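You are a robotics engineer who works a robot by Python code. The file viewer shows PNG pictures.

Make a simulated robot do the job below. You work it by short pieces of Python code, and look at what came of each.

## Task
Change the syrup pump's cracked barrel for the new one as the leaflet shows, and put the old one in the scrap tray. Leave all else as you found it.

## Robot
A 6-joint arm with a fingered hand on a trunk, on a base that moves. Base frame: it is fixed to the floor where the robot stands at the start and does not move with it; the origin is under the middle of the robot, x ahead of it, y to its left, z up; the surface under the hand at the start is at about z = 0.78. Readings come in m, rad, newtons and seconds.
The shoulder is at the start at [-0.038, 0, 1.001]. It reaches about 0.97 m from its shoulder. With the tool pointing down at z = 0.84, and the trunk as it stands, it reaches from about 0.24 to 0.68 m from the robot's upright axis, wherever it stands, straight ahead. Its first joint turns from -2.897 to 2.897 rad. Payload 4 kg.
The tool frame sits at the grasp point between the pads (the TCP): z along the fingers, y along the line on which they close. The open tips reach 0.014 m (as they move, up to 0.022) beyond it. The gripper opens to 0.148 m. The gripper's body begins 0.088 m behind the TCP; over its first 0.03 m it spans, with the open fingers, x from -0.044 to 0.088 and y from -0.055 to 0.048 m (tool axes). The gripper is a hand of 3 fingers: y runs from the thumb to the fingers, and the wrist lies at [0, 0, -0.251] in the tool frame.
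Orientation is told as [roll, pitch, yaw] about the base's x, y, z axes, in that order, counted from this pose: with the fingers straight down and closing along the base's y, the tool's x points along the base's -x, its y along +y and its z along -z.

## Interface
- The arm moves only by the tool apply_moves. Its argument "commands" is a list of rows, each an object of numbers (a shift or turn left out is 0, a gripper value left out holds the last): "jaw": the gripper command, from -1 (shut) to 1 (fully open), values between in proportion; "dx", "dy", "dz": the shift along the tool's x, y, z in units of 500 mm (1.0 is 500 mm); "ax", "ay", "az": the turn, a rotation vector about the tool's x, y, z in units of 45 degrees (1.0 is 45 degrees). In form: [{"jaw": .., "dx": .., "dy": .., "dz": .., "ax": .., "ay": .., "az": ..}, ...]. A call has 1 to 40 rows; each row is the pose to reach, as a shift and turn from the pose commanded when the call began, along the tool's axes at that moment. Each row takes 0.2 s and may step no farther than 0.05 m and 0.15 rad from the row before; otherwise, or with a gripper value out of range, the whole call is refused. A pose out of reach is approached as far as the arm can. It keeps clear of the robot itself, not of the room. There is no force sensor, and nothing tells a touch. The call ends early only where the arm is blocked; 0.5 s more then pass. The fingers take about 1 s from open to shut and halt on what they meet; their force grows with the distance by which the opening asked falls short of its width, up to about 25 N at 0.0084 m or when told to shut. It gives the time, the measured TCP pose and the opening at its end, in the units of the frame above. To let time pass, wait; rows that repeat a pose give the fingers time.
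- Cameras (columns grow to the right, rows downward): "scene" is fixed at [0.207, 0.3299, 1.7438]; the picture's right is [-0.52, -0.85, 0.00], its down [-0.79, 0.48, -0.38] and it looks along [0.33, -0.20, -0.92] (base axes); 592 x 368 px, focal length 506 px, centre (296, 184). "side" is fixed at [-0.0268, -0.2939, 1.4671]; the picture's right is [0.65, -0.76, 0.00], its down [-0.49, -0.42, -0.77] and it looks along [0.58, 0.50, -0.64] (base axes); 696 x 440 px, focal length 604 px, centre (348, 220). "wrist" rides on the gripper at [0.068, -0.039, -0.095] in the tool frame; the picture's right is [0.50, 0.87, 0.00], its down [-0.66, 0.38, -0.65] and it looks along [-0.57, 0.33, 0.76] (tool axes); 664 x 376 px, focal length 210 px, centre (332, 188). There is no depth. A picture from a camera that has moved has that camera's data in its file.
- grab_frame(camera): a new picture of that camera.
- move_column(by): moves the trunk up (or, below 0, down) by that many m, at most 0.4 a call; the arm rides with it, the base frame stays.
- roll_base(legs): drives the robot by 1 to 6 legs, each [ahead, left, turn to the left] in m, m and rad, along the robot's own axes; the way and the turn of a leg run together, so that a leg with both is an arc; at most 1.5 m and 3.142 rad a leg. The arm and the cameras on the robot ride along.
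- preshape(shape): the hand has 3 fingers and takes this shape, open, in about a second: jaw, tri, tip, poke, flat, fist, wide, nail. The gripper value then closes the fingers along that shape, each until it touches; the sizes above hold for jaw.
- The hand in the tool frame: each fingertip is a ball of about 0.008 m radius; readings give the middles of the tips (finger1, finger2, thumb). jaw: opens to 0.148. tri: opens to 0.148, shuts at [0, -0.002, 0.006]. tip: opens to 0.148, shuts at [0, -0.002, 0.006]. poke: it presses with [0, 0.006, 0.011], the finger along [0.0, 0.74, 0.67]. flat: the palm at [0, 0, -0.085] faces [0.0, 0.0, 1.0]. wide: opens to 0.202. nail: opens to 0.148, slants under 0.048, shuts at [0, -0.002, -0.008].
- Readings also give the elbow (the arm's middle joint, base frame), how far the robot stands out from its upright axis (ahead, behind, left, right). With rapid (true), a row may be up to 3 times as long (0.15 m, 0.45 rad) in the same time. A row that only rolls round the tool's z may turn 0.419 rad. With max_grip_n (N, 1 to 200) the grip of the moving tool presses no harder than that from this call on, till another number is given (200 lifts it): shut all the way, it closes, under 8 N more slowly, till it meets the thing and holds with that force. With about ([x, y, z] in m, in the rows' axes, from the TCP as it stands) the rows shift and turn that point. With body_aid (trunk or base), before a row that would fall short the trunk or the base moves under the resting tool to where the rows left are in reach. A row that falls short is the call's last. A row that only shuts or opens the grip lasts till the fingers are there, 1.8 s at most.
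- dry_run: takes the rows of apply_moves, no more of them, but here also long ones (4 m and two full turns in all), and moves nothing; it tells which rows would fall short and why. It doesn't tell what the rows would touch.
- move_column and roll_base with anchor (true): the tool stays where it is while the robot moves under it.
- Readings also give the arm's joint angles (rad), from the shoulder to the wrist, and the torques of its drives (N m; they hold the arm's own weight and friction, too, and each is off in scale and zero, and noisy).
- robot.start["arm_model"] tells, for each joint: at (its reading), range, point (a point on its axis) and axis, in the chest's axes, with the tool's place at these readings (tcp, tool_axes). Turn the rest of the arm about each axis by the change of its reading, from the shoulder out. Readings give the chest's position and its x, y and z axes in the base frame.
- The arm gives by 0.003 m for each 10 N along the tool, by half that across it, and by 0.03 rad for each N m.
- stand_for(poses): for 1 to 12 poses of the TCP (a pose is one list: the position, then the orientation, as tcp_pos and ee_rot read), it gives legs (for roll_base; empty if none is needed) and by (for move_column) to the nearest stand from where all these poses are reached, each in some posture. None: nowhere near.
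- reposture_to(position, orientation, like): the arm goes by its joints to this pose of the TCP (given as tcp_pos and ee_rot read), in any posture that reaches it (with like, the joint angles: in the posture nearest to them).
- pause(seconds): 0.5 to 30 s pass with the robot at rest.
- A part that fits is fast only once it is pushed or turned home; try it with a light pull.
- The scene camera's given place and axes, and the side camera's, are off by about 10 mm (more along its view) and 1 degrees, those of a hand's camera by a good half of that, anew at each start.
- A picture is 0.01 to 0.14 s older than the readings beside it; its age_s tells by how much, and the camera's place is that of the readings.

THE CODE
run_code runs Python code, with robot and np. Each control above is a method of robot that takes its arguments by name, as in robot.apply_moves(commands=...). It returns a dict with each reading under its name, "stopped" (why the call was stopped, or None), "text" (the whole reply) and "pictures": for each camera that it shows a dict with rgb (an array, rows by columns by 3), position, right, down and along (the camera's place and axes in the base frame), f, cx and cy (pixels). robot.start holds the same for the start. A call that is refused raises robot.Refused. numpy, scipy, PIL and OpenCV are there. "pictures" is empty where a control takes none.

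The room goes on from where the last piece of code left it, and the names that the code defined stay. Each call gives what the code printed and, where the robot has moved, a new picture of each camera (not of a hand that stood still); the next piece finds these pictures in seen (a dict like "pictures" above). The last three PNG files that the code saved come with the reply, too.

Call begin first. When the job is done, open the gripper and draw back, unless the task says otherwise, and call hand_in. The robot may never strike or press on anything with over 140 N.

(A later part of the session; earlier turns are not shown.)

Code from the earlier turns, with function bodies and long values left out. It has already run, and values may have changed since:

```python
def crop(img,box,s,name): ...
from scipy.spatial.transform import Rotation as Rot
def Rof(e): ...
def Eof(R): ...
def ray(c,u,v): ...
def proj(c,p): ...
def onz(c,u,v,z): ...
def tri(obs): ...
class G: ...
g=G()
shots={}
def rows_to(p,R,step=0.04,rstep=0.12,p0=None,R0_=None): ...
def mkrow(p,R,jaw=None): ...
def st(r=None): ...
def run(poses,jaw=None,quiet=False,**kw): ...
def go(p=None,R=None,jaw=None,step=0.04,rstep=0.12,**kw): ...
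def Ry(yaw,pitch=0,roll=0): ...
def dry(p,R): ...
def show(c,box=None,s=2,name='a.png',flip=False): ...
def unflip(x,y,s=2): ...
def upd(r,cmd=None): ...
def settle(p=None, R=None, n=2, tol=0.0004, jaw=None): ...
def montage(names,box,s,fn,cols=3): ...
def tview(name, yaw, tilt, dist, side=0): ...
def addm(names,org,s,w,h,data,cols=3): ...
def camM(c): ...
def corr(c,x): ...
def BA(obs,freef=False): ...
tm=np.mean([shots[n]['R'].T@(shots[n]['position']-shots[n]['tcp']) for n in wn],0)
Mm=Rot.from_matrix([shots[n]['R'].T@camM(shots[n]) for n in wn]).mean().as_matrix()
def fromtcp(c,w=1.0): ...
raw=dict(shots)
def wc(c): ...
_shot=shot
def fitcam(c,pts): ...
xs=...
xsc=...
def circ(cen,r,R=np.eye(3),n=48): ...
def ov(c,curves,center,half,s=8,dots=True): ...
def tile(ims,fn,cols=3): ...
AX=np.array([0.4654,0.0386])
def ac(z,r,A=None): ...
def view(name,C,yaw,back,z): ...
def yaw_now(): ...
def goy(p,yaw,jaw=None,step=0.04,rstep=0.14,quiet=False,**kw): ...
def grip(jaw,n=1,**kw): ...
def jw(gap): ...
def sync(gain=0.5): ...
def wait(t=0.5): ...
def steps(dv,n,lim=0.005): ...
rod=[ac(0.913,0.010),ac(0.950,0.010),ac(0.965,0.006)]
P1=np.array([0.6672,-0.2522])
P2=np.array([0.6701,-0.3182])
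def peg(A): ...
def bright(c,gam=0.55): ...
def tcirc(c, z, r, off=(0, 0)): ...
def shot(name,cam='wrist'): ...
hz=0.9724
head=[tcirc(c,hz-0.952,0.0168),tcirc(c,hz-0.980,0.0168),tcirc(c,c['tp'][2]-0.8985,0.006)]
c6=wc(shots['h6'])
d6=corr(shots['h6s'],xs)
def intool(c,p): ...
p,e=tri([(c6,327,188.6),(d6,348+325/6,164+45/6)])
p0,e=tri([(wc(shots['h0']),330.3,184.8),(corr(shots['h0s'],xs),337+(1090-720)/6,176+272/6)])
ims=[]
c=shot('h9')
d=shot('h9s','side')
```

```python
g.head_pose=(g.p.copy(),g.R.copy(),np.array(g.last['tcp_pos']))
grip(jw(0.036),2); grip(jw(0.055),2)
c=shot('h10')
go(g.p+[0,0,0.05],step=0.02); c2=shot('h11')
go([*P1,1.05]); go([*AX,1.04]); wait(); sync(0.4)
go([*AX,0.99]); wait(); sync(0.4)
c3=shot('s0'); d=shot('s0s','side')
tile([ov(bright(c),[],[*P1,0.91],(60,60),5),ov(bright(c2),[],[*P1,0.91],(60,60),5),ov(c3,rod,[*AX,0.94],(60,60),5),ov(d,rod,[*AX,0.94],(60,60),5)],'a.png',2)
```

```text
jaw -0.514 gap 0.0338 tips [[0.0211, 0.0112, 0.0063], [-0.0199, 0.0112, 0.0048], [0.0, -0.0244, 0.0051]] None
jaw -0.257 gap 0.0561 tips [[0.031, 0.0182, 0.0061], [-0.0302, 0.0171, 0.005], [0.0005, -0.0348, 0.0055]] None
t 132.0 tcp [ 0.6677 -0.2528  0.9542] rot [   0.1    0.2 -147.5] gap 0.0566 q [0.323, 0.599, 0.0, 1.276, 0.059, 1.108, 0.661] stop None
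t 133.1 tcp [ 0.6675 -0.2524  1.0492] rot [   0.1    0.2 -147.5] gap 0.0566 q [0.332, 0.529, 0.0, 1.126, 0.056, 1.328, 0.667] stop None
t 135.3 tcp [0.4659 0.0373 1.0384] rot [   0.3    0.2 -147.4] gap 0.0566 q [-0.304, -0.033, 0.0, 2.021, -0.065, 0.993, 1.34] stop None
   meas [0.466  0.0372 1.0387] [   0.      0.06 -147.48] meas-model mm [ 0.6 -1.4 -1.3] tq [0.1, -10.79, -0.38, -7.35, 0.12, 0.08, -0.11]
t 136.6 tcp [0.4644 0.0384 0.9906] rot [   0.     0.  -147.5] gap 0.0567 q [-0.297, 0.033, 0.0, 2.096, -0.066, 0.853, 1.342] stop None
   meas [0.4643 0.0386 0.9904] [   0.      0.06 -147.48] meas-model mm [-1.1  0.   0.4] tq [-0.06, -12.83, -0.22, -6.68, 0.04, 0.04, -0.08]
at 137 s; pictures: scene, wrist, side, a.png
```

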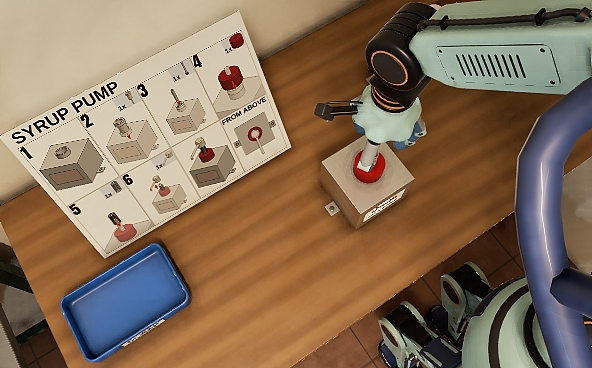

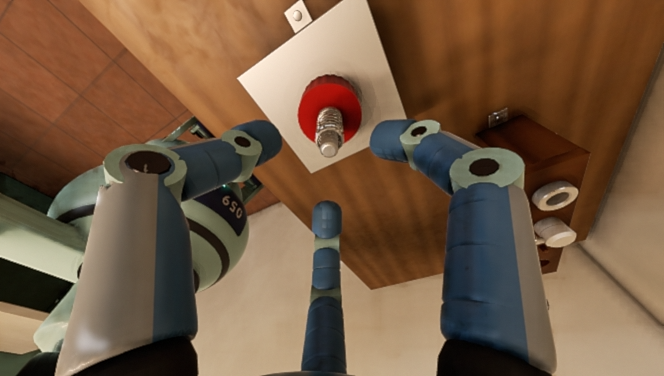

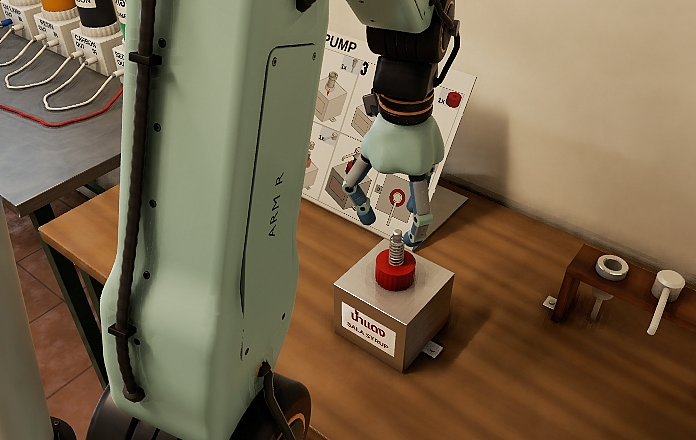

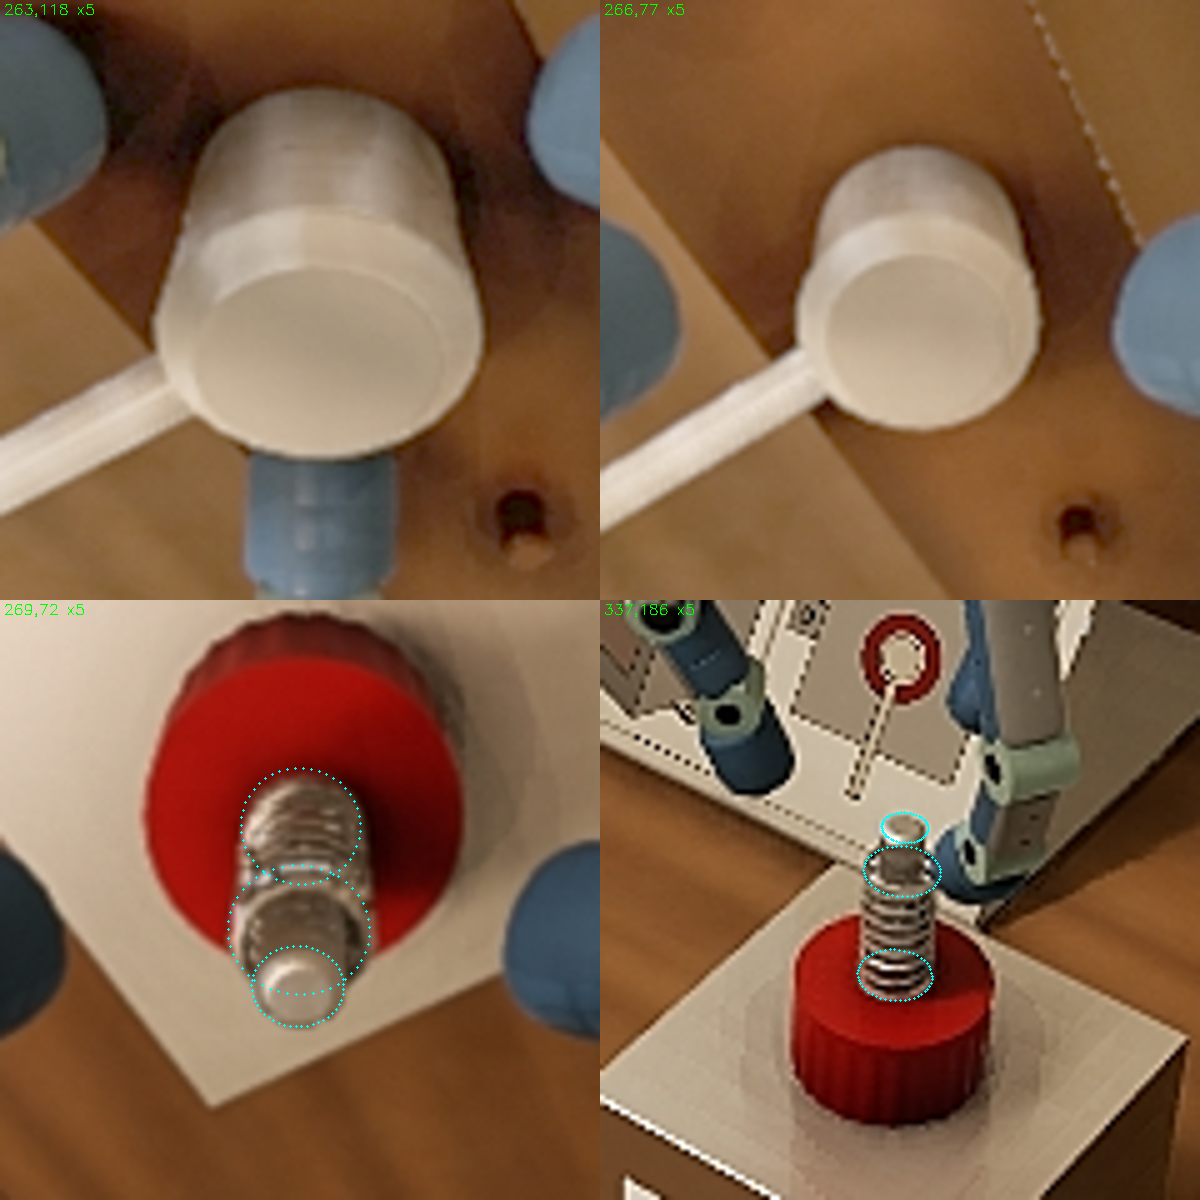

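```python
grip(jw(0.04),2)
go([AX[0]+0.0005,AX[1]-0.0004,0.941],step=0.015); wait()
c0=shot('s1')
grip(jw(0.028)); grip(-1,2,max_grip_n=10); wait()
c=shot('s2')
steps([0,0,0.005],4)
c2=shot('s3'); d=shot('s3s','side')
tile([ov(c0,rod,[*AX,0.94],(40,60),5),ov(c,rod,[*AX,0.94],(40,60),5),ov(c2,rod,[*AX,0.94],(40,60),5),ov(d,rod,[*AX,0.94],(40,60),5)],'a.png',4)
```

```text
jaw -0.459 gap 0.0404 tips [[0.0224, 0.0141, 0.0065], [-0.0243, 0.0132, 0.0061], [0.0006, -0.0277, 0.0063]] None
t 139.7 tcp [0.467  0.0378 0.9394] rot [   0.     0.  -147.5] gap 0.0407 q [-0.288, 0.126, 0.0, 2.145, -0.073, 0.712, 1.346] stop None
   meas [0.4668 0.0379 0.9397] [   0.      0.06 -147.48] meas-model mm [ 0.9 -0.3 -1.3] tq [-0.18, -13.9, -0.46, -6.19, -0.01, 0.05, -0.07]
jaw -0.622 gap 0.0249 tips [[0.0137, 0.0078, 0.0042], [-0.0139, 0.0076, 0.0038], [-0.0001, -0.0192, 0.0045]] None
jaw -1 gap 0.0248 tips [[0.0135, 0.0081, 0.0041], [-0.0131, 0.0074, 0.0041], [0.0007, -0.0179, 0.0043]] None
   meas [0.4668 0.0379 0.9398] [   0.      0.06 -147.48] meas-model mm [ 0.9 -0.3 -1.2] tq [-0.34, -13.62, -0.35, -6.29, 0.04, 0.05, -0.06]
[0.4659 0.0382 0.946 ] [ 0.3 -0.1 -2.2] [   0.     0.1 -147.5] [0.04, -14.11, -0.36, -5.92, -0.01, 0.15, -0.11] 0.0246
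[0.4659 0.0382 0.951 ] [ 0.  -0.8  0.2] [   0.     0.1 -147.5] [-0.45, -13.11, -0.42, -6.67, 0.05, 0.11, -0.06] 0.0246
[0.4659 0.0382 0.956 ] [ 1.  -0.7 -1.8] [   0.     0.1 -147.5] [-0.33, -13.67, -0.4, -6.53, 0.02, 0.12, -0.09] 0.0246
[0.4659 0.0382 0.961 ] [ 0.2 -0.2 -1.1] [   0.     0.1 -147.5] [-0.37, -12.24, -0.39, -6.45, 0.03, 0.03, -0.07] 0.0246
at 145 s; pictures: scene, wrist, side, a.png
```

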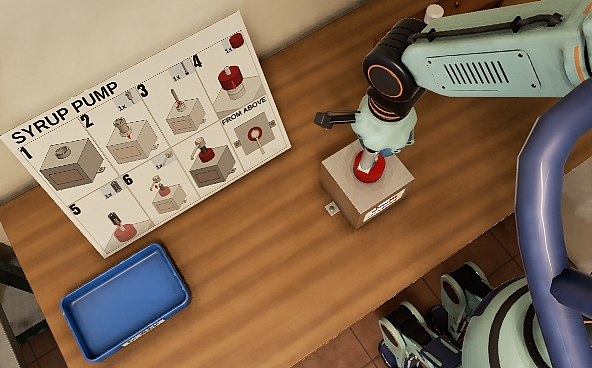

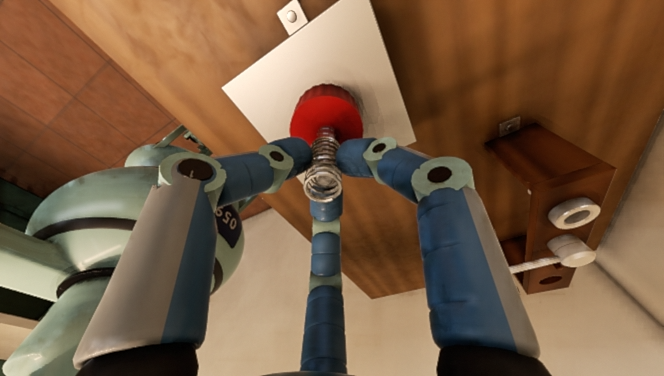

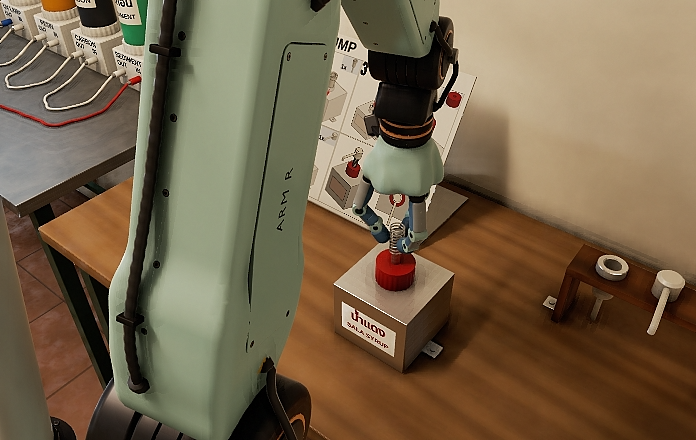

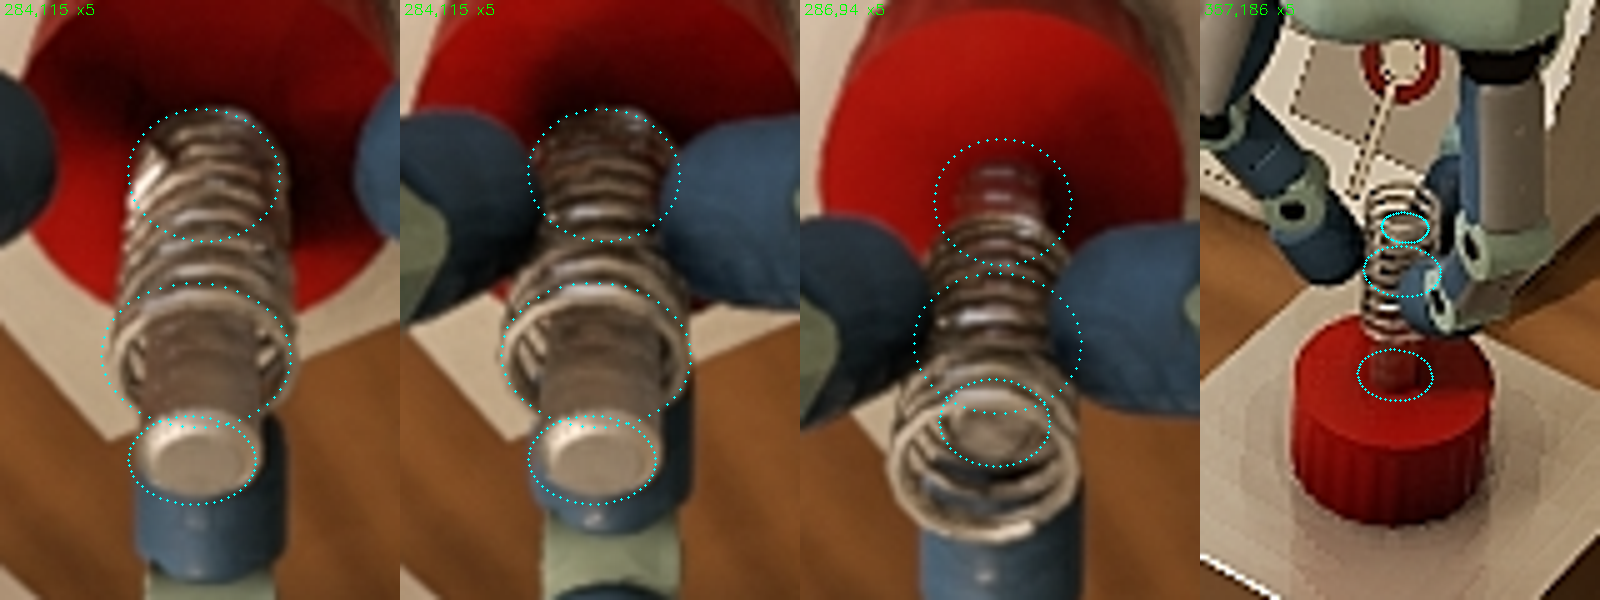

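```python
go(g.p+[0,0,0.05],step=0.01); wait()
c=shot('s4'); d=shot('s4s','side')
def spr(c,off=(0,0),zb=0.0265): return [tcirc(c,zb,0.010,off),tcirc(c,zb-0.037,0.010,off)]
i1=ov(c,spr(c),c['tp']+[0,0,-0.02],(40,60),6); i2=ov(d,spr(c),c['tp']+[0,0,-0.02],(40,60),6)
go([*AX,1.04]); go([*P2,1.04]); go([*P2,0.955]); wait(); sync(0.4)
c=shot('s5'); print(c['tp'])
i3=ov(bright(c),spr(c)+[tcirc(c,c['tp'][2]-0.8985,0.006)],[*P2,0.92],(40,60),6)
tile([i1,i2,i3],'a.png')
```

```text
t 146.9 tcp [0.4649 0.0373 1.009 ] rot [   0.     0.1 -147.5] gap 0.0246 q [-0.293, 0.003, 0.0, 2.068, -0.061, 0.909, 1.333] stop None
   meas [0.4647 0.0372 1.0089] [   0.      0.06 -147.48] meas-model mm [-1.2 -1.  -2.1] tq [-0.06, -11.57, -0.28, -6.91, 0.02, 0.07, -0.06]
t 148.0 tcp [0.4637 0.0385 1.0404] rot [   0.     0.2 -147.5] gap 0.0245 q [-0.305, -0.04, 0.0, 2.025, -0.061, 0.995, 1.34] stop None
t 150.7 tcp [ 0.6707 -0.3162  1.0373] rot [  -0.1    0.1 -147.5] gap 0.024 q [0.431, 0.627, 0.0, 0.991, 0.072, 1.372, 0.565] stop None
t 151.8 tcp [ 0.672  -0.3151  0.9526] rot [  -0.1    0.1 -147.5] gap 0.0242 q [0.419, 0.679, 0.0, 1.138, 0.073, 1.171, 0.564] stop None
   meas [ 0.6719 -0.3151  0.9528] [   0.      0.06 -147.48] meas-model mm [ 1.8  3.1 -2.2] tq [1.65, -24.48, -0.49, -7.87, 0.02, 0.07, -0.08]
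[ 0.6712 -0.3149  0.9532]
at 152 s; pictures: scene, wrist, side, a.png
```

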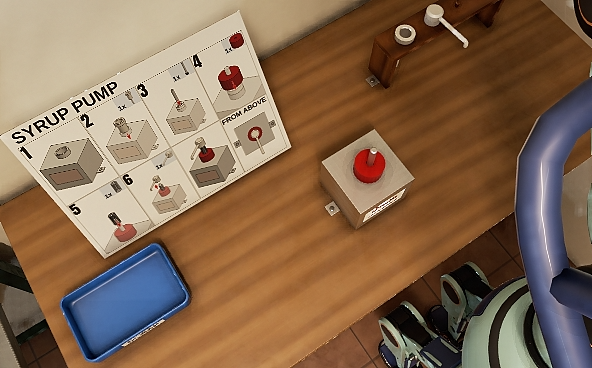

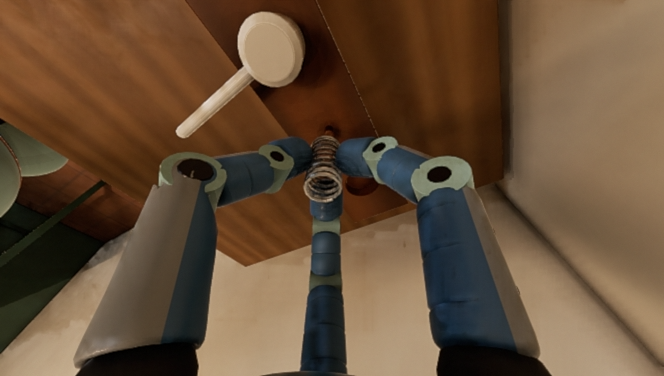

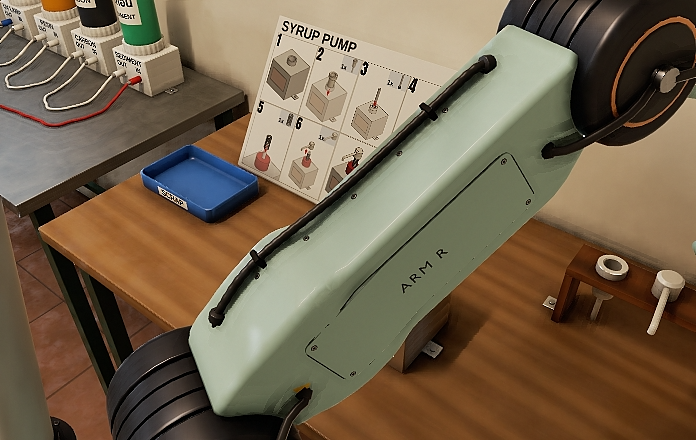

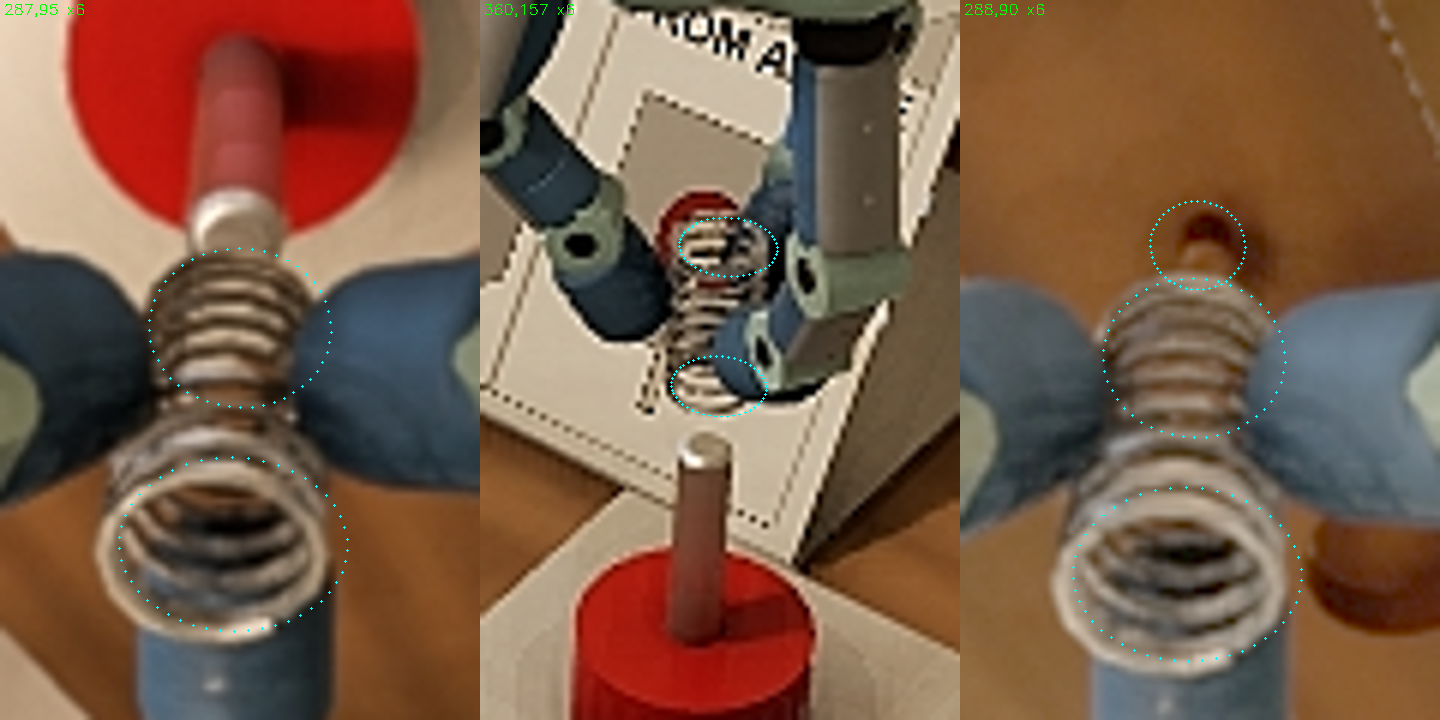

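```python
go(g.p+[0.0008,-0.002,-0.025],step=0.01); wait()
steps([0,0,-0.003],3,lim=0.005)
steps([0,0,-0.0015],3,lim=0.005)
c=shot('s6'); e=shot('s6c','scene')
tile([ov(bright(c),[ac(0.888,0.010,P2)],[*P2,0.905],(50,60),6)],'a.png')
```

```text
t 153.4 tcp [ 0.6725 -0.3197  0.9271] rot [   0.     0.1 -147.5] gap 0.0235 q [0.422, 0.714, 0.0, 1.147, 0.077, 1.127, 0.557] stop None
   meas [ 0.6724 -0.3198  0.9273] [   0.      0.06 -147.48] meas-model mm [ 0.8 -0.8 -1.8] tq [1.64, -24.9, -0.49, -7.83, 0.05, 0.08, -0.07]
[ 0.6716 -0.319   0.9261] [ 0.1 -0.2 -0.9] [   0.     0.1 -147.5] [2.12, -23.87, -0.09, -7.86, 0.02, 0.19, -0.04] 0.0235
[ 0.6716 -0.319   0.9231] [ 0.3 -1.8 -0.5] [  -0.1    0.1 -147.5] [1.48, -25.24, -0.29, -7.64, 0.04, 0.0, -0.05] 0.0235
[ 0.6716 -0.319   0.9201] [ 1.  -2.8 -0.7] [  -0.1    0.1 -147.5] [1.92, -25.21, -0.43, -7.43, 0.07, -0.01, -0.07] 0.0238
[ 0.6716 -0.319   0.9186] [ 0.3 -2.  -0. ] [   0.     0.1 -147.5] [1.36, -24.15, -0.58, -7.78, 0.0, 0.17, -0.03] 0.0238
[ 0.6716 -0.319   0.9171] [-1.6 -1.6  1.1] [   0.     0.1 -147.5] [1.62, -24.53, -0.45, -7.54, 0.03, 0.05, -0.07] 0.0238
[ 0.6716 -0.319   0.9156] [ 0.4 -3.   0.6] [   0.     0.1 -147.5] [1.52, -25.3, -0.18, -7.43, 0.02, -0.01, -0.05] 0.0238
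at 157 s; pictures: scene, wrist, side, a.png
```

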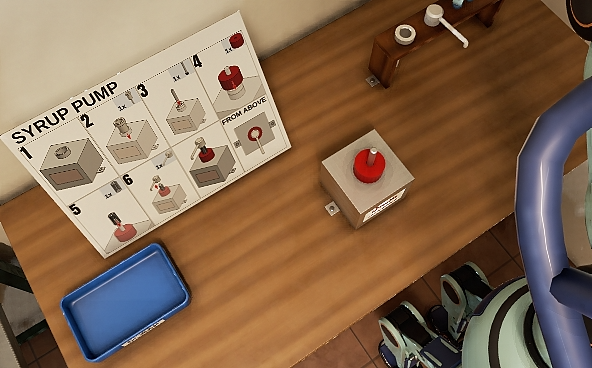

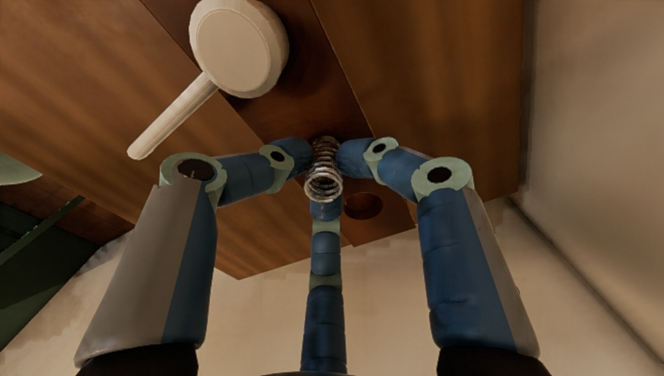

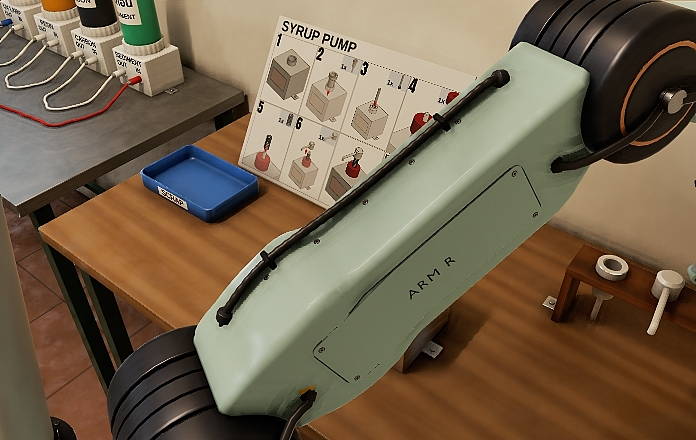

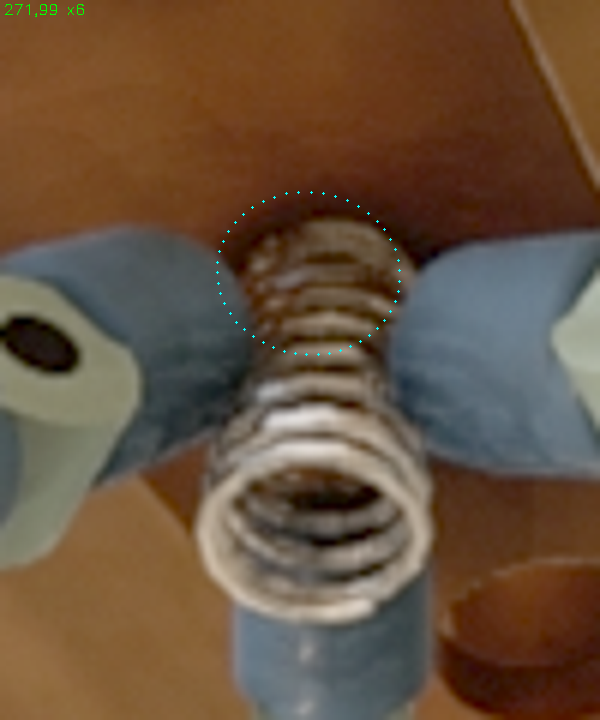

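```python
steps([0,0.0005,-0.0012],3,lim=0.005)
g.spring_pose=(g.p.copy(),g.R.copy(),np.array(g.last['tcp_pos']))
grip(jw(0.03),2); grip(jw(0.045),2)
c=shot('s7')
go(g.p+[0,0,0.05],step=0.015); c2=shot('s8')
tile([ov(bright(c),[ac(0.888,0.010,P2),ac(0.925,0.010,P2)],[*P2,0.905],(50,60),6),ov(bright(c2),[ac(0.888,0.010,P2),ac(0.925,0.010,P2)],[*P2,0.905],(50,60),6)],'a.png')
```

```text
[ 0.6716 -0.3185  0.9144] [ 0.4 -3.3  1.9] [   0.     0.1 -147.5] [1.69, -23.91, -0.23, -7.46, 0.04, 0.2, -0.1] 0.0238
[ 0.6716 -0.318   0.9132] [-0.5 -2.2  1.3] [   0.     0.1 -147.5] [1.68, -22.76, -0.32, -6.93, 0.13, 0.25, -0.14] 0.0237
[ 0.6716 -0.3175  0.912 ] [-0.6 -2.8  2. ] [   0.     0.1 -147.5] [1.55, -21.77, -0.08, -5.71, 0.15, -0.01, -0.1] 0.0244
jaw -0.595 gap 0.0302 tips [[0.0166, 0.0106, 0.0038], [-0.0161, 0.0101, 0.0039], [-0.0005, -0.02, 0.0049]] None
jaw -0.392 gap 0.0451 tips [[0.0269, 0.0151, 0.0054], [-0.0259, 0.0147, 0.0062], [-0.0003, -0.03, 0.006]] None
t 162.3 tcp [ 0.6727 -0.3195  0.9642] rot [   0.     0.1 -147.5] gap 0.0451 q [0.424, 0.681, 0.0, 1.105, 0.073, 1.203, 0.56] stop None
at 162 s; pictures: scene, wrist, side, a.png
```

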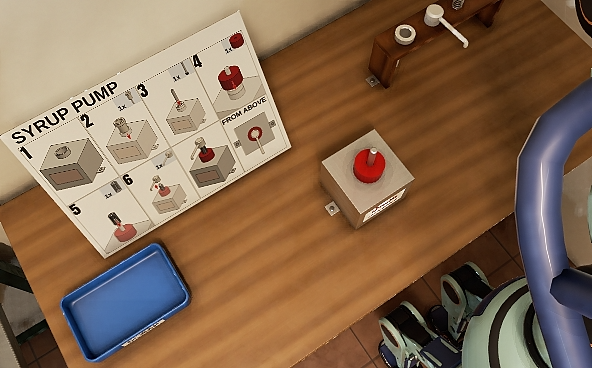

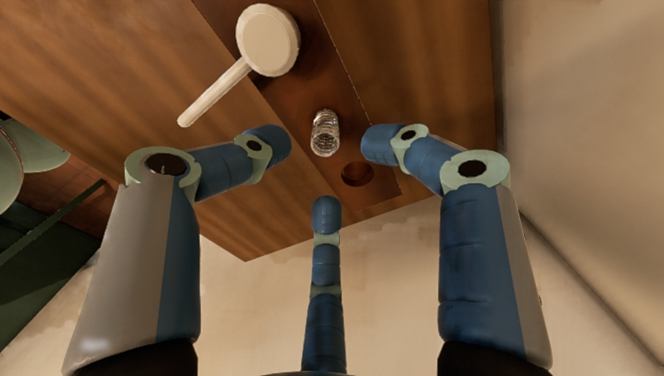

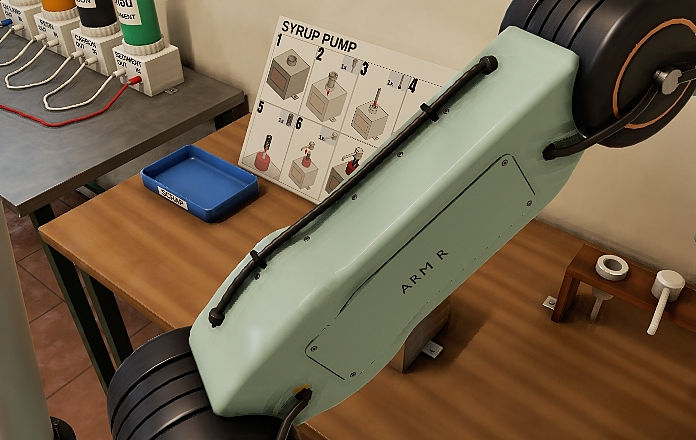

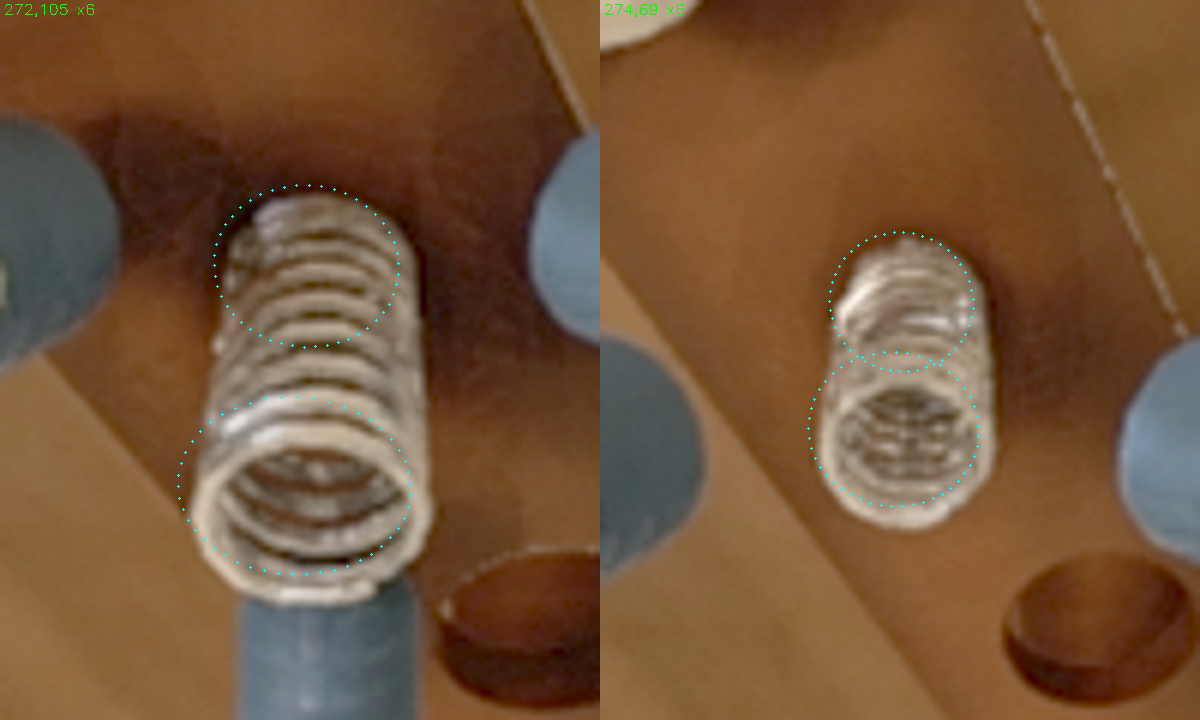

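```python
go(g.p+[0,0,0.07]); grip(jw(0.078))
goy([*AX,1.03],-190); goy([*AX,0.99],-230); wait(); sync(0.5)
goy([*AX,0.905],-230,step=0.02); wait(); sync(0.5)
cap=[ac(0.882,0.0265),ac(0.913,0.0265),ac(0.964,0.006)]
c=shot('c0'); d=shot('c0s','side'); print(c['tp'])
tile([ov(c,cap,[*AX,0.92],(70,80),5),ov(d,cap,[*AX,0.92],(70,80),5)],'a.png')
```

```text
t 163.2 tcp [ 0.6737 -0.3199  1.0349] rot [   0.     0.1 -147.5] gap 0.0451 q [0.435, 0.641, 0.0, 0.972, 0.072, 1.375, 0.564] stop None
jaw 0.054 gap 0.0773 tips [[0.0395, 0.0229, 0.0056], [-0.0397, 0.0228, 0.0066], [0.0003, -0.0472, 0.0058]] None
t 166.6 tcp [0.4631 0.036  1.0287] rot [  0.3   0.2 170.2] gap 0.0775 q [-0.298, -0.028, 0.0, 2.044, -0.066, 0.969, 2.075] stop None
t 168.1 tcp [0.4649 0.036  0.9912] rot [  0.2  -0.1 129.9] gap 0.0775 q [-0.288, 0.033, 0.0, 2.089, -0.061, 0.866, 2.773] stop None
   meas [0.4649 0.0362 0.9914] [  0.17   0.   130.  ] meas-model mm [-0.5 -2.4  1.4] tq [0.2, -12.54, -0.21, -6.85, 0.01, 0.06, -0.14]
t 169.9 tcp [0.4648 0.0379 0.904 ] rot [  0.2   0.  130. ] gap 0.0775 q [-0.283, 0.197, 0.0, 2.173, -0.079, 0.618, 2.787] stop None
   meas [0.4646 0.0379 0.9043] [  0.29  -0.11 130.06] meas-model mm [-0.8 -0.7 -0.7] tq [-0.45, -14.73, -0.23, -5.66, 0.02, 0.07, -0.08]
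[0.4643 0.0378 0.9045]
at 170 s; pictures: scene, wrist, side, a.png
```

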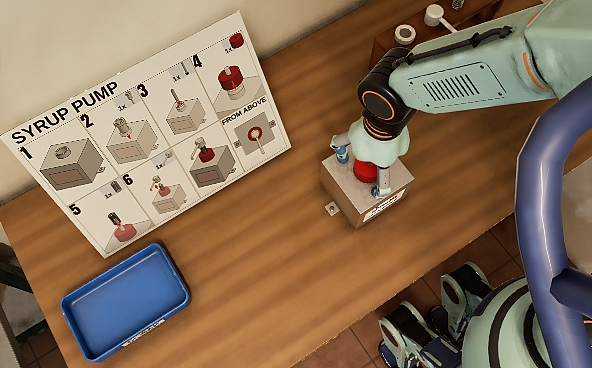

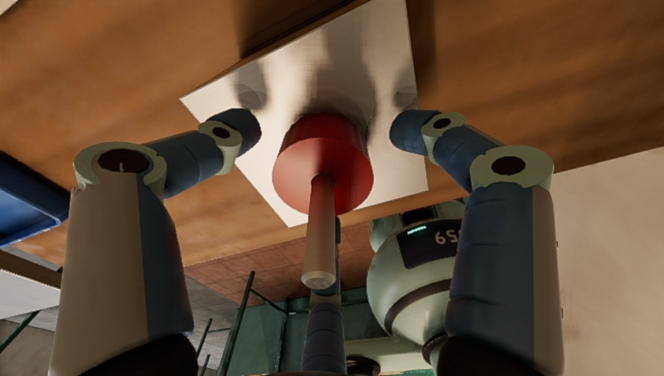

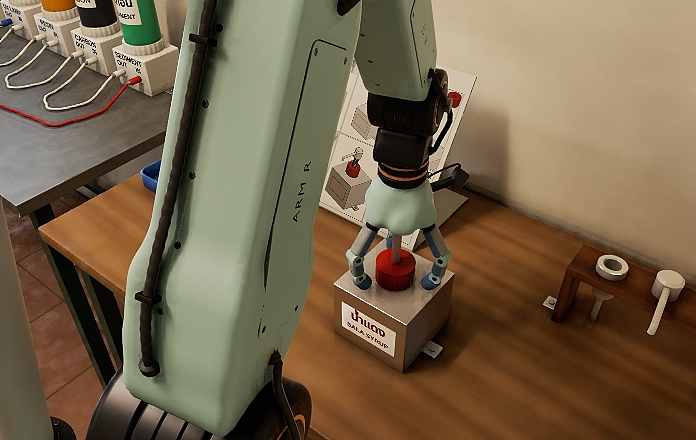

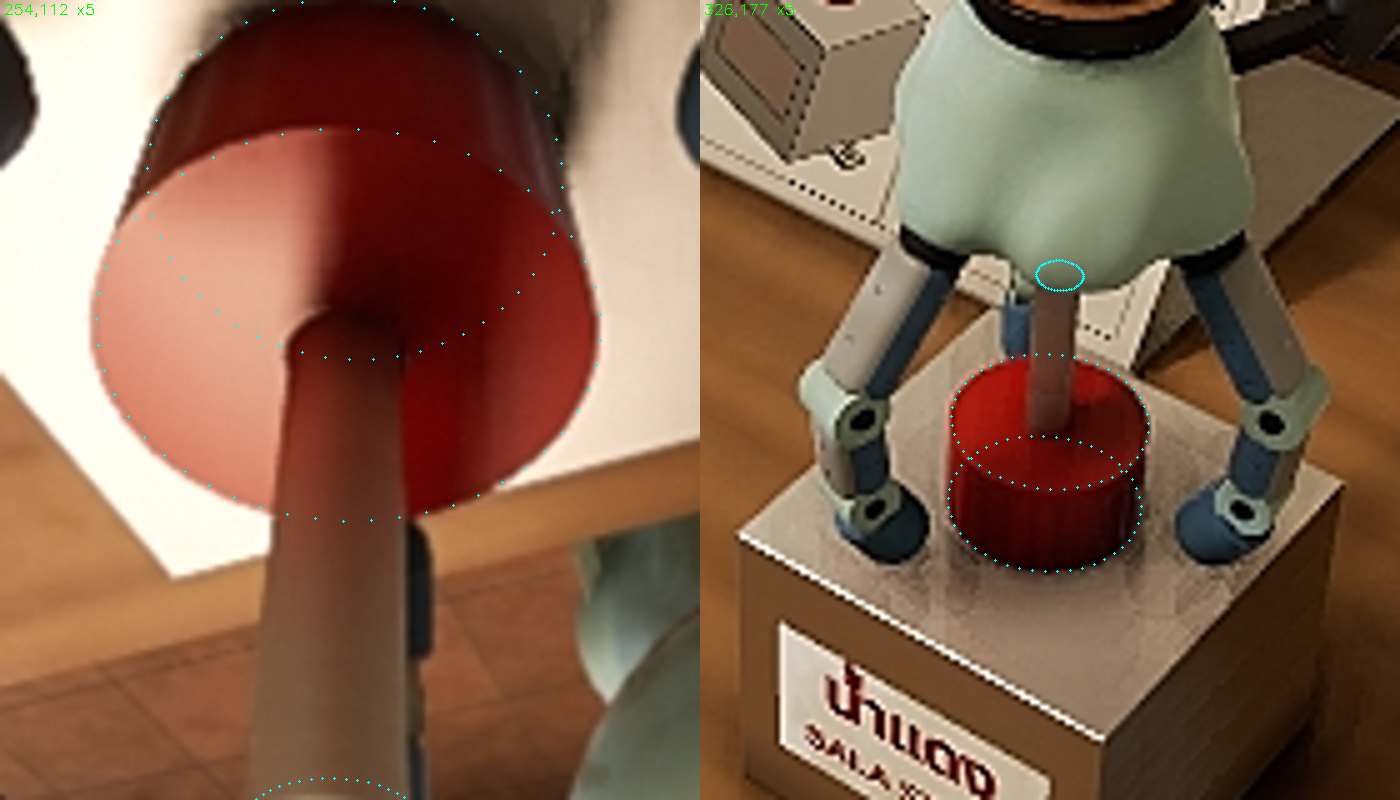

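```python
go([AX[0]+0.0005,AX[1]+0.0003,0.905]); 
grip(jw(0.062)); grip(-1,2,max_grip_n=25); wait()
c0=shot('c1')
def turn(dyaw,n,dz=0,tlim=2.0):
    for i in range(n):
        goy(g.p+[0,0,dz],yaw_now()+dyaw,quiet=True); r=g.last; e=np.array(r['tcp_pos'])-g.p
        er=np.degrees(Rot.from_matrix(Rof(r['ee_rot'])@g.R.T).as_rotvec())
        print(round(yaw_now(),1),g.p[2].round(4),(e*1000).round(1),er.round(1),r['joint torques'],r['finger_gap'])
        if r['stopped'] or abs(r['joint torques'][6])>tlim or np.linalg.norm(e)>0.006: print('halt'); break
turn(3,6)
c=shot('c2'); d=shot('c2s','side')
tile([ov(c0,cap,[*AX,0.92],(60,70),4),ov(c,cap,[*AX,0.92],(60,70),4),ov(d,cap,[*AX,0.92],(60,70),4)],'a.png')
```

```text
t 171.0 tcp [0.4654 0.0381 0.904 ] rot [  0.3  -0.1 130.1] gap 0.0775 q [-0.284, 0.199, 0.0, 2.169, -0.08, 0.618, 2.791] stop None
jaw -0.162 gap 0.0605 tips [[0.0325, 0.0192, 0.006], [-0.0333, 0.0187, 0.0065], [-0.0001, -0.0383, 0.0057]] None
jaw -1 gap 0.0487 tips [[0.0264, 0.016, 0.0046], [-0.0273, 0.0162, 0.006], [0.0001, -0.0313, 0.0052]] None
   meas [0.4658 0.0388 0.903 ] [  0.29  -0.11 130.06] meas-model mm [-0.1 -0.1 -2. ] tq [-0.09, -15.13, -0.24, -5.8, -0.13, 0.28, -0.04]
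-227.0 0.905 [ 0.4 -0.6 -2. ] [ 0.2  0.1 -0.2] [0.43, -15.55, -0.21, -7.5, -0.32, -0.26, -0.23] 0.0485
-224.0 0.905 [ 0.3 -0.5 -2.1] [ 0.3  0.2 -0.4] [-0.22, -14.97, -0.54, -6.36, -0.27, -0.25, -0.16] 0.0486
-221.0 0.905 [ 0.3 -0.5 -2.1] [ 0.2  0.1 -0.4] [0.77, -15.36, -0.4, -6.73, -0.36, -0.57, -0.11] 0.0486
-218.0 0.905 [ 0.3 -0.5 -2.1] [ 0.   0.3 -0.1] [1.12, -14.59, -0.48, -7.18, -0.37, -0.48, -0.09] 0.0486
-215.0 0.905 [ 0.3 -0.5 -1.9] [ 0.   0.2 -0.1] [0.43, -15.64, -0.53, -7.67, -0.52, -0.45, -0.1] 0.0486
-212.0 0.905 [-0.1 -0.5 -1.8] [ 0.1 -0.  -0.2] [0.52, -16.0, -0.24, -7.43, -0.33, -0.48, -0.17] 0.0485
at 177 s; pictures: scene, wrist, side, a.png
```

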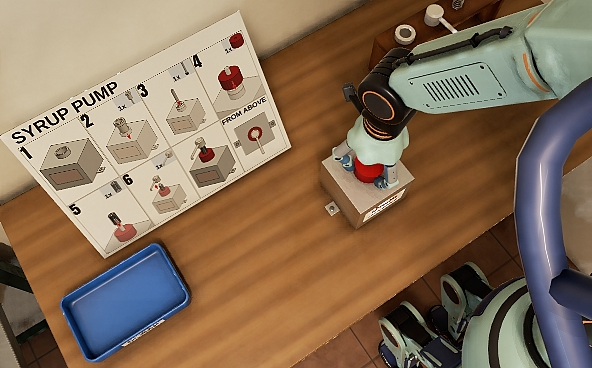

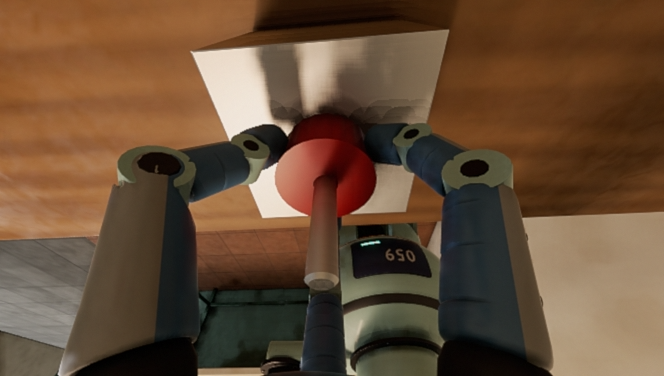

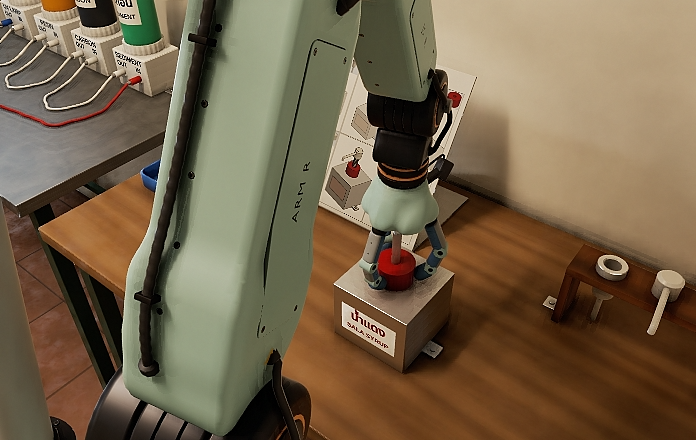

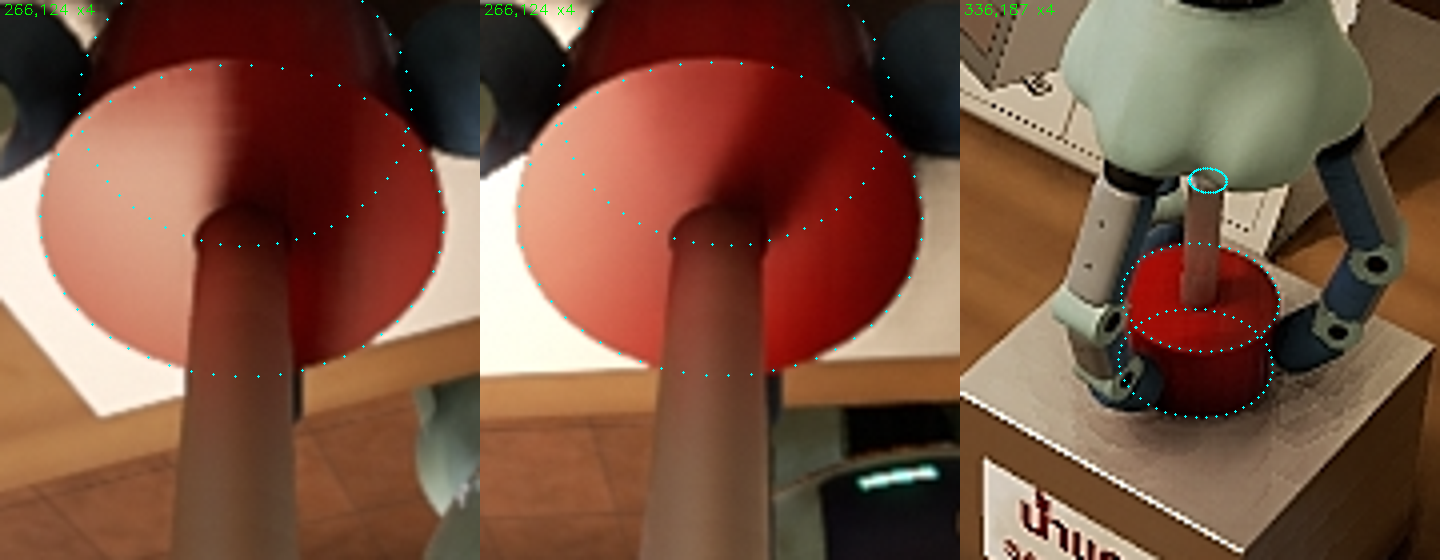

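```python
turn(15,8)
c=shot('c3'); d=shot('c3s','side')
tile([ov(c,cap,[*AX,0.92],(60,70),5),ov(d,cap,[*AX,0.92],(60,70),5)],'a.png')
```

```text
-197.0 0.905 [-0.1 -0.6 -1.7] [ 0.   0.2 -0. ] [0.88, -15.74, -0.38, -7.76, -0.4, -0.43, -0.1] 0.0483
-182.0 0.905 [ 0.   0.1 -0.8] [-0.1  0.1  0. ] [-1.62, -17.16, -0.25, -6.27, 0.27, 0.3, -0.09] 0.0483
-167.0 0.905 [ 0.2 -0.2 -0.7] [0.1 0.  0.1] [-0.81, -16.51, -0.12, -7.37, 0.02, -0.06, -0.12] 0.0483
-152.0 0.905 [ 0.2 -0.2 -0.6] [ 0.1 -0.1  0.3] [-1.37, -16.59, -0.26, -6.15, 0.27, 0.22, -0.1] 0.0483
-137.0 0.905 [ 0.4 -0.4 -0.6] [-0.  -0.1  0. ] [0.01, -15.22, -0.37, -6.56, 0.11, 0.0, -0.12] 0.0483
-122.0 0.905 [ 0.5 -0.4 -0.4] [-0.  -0.   0.1] [-0.38, -16.08, -0.35, -6.51, 0.08, -0.16, -0.11] 0.0483
-107.0 0.905 [ 0.2 -1.2  0.2] [ 0.1 -0.2  0.1] [-0.44, -15.69, -0.27, -6.63, 0.13, -0.1, -0.1] 0.0483
-92.0 0.905 [ 0.4 -1.   0.3] [0.1 0.1 0. ] [-1.14, -15.39, -0.67, -7.69, 0.22, -0.51, -0.12] 0.0483
at 183 s; pictures: scene, wrist, side, a.png
```

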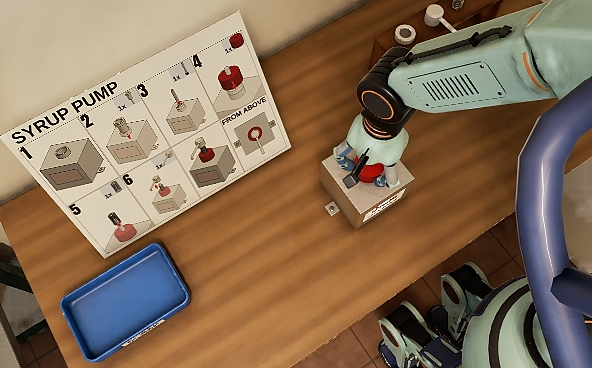

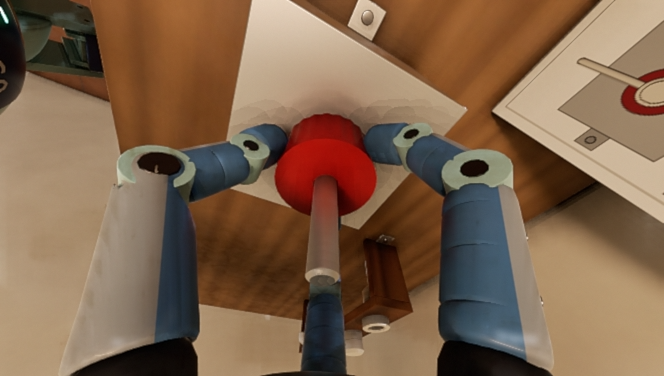

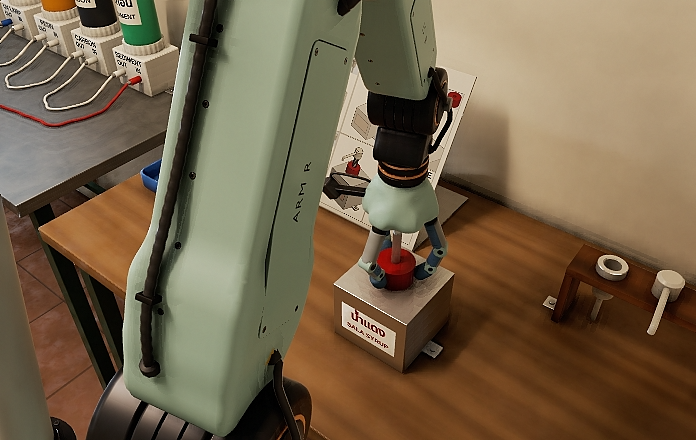

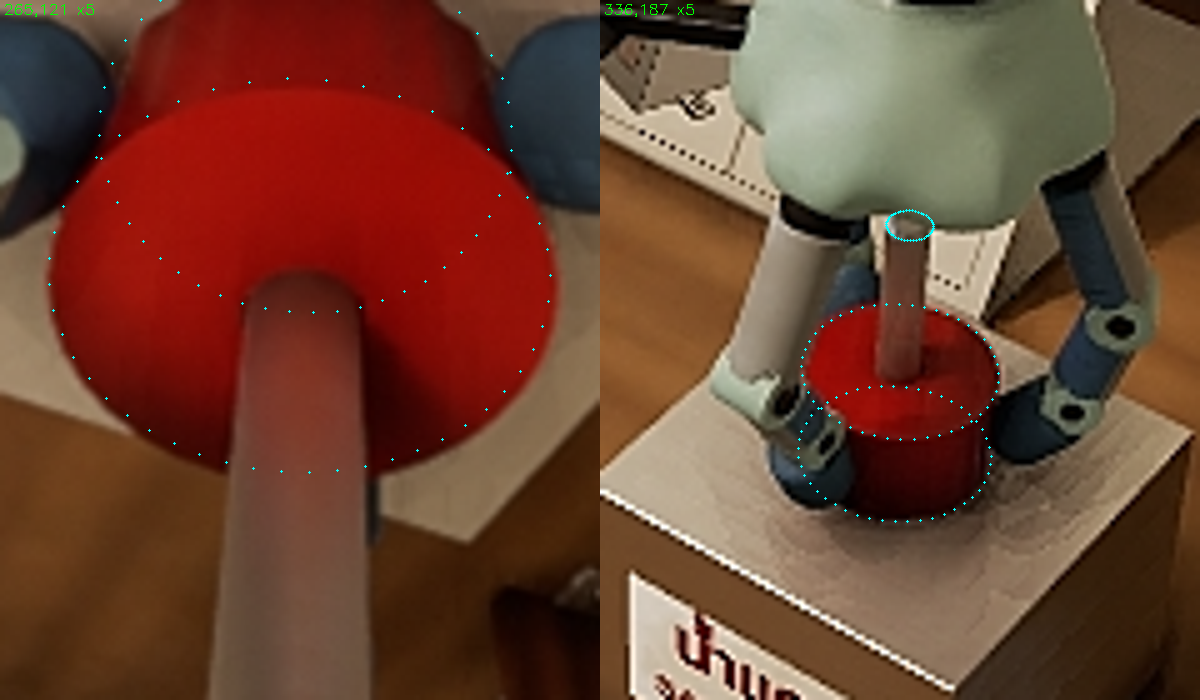

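```python
go(g.p+[0.0002,-0.0003,0.002])
turn(15,11,dz=0.00025)
c=shot('c4'); d=shot('c4s','side')
tile([ov(c,cap,[*AX,0.92],(60,70),5),ov(d,cap,[*AX,0.92],(60,70),5)],'a.png')
```

```text
t 183.6 tcp [0.4663 0.0377 0.9055] rot [ -0.1   0.1 -92. ] gap 0.0483 q [-0.283, 0.195, 0.0, 2.171, -0.079, 0.618, 0.379] stop None
-77.0 0.9072 [ 0.1 -0.1 -1.1] [-0.   0.1  0.1] [-0.4, -18.23, -0.14, -7.97, 0.02, -0.03, -0.09] 0.0484
-62.0 0.9075 [ 0.2  0.  -1.3] [0.  0.2 0.1] [-0.67, -17.74, -0.59, -8.51, -0.1, -0.03, -0.13] 0.0484
-47.0 0.9078 [ 0.3  0.1 -1.3] [-0.1  0.1  0.2] [-0.65, -18.17, -0.32, -8.64, -0.13, -0.12, -0.12] 0.0484
-32.0 0.908 [ 0.5  0.3 -1.5] [0.3 0.1 0.1] [-0.76, -18.52, -0.1, -9.17, 0.1, -0.54, -0.1] 0.0484
-17.0 0.9082 [ 0.5 -0.3 -1.3] [-0.1  0.   0.3] [0.06, -18.33, -0.48, -9.07, -0.11, -0.32, -0.07] 0.0483
-2.0 0.9085 [ 0.3 -0.2 -1.5] [ 0.3 -0.1  0.1] [0.09, -18.79, -0.16, -8.82, -0.1, -0.39, -0.06] 0.0483
13.0 0.9087 [ 0.2  0.  -1.5] [ 0.   0.1 -0. ] [-0.53, -18.38, -0.17, -8.97, -0.12, -0.26, -0.11] 0.0483
28.0 0.909 [ 0.1  0.  -1.7] [ 0.2  0.1 -0.1] [-0.61, -18.33, -0.25, -8.69, -0.06, -0.31, -0.15] 0.0483
43.0 0.9092 [ 0.   0.  -1.8] [-0.1  0.2  0.2] [-0.8, -19.05, -0.25, -8.35, -0.12, -0.36, -0.11] 0.0483
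58.0 0.9095 [ 0.9  0.5 -1.5] [0.2 0.  0.2] [-0.61, -18.26, -0.23, -9.09, -0.13, -0.18, -0.12] 0.0483
73.0 0.9097 [ 0.7  0.5 -1.5] [0.3 0.  0.1] [-0.48, -19.59, -0.27, -10.02, -0.18, -0.38, -0.13] 0.0483
at 191 s; pictures: scene, wrist, side, a.png
```

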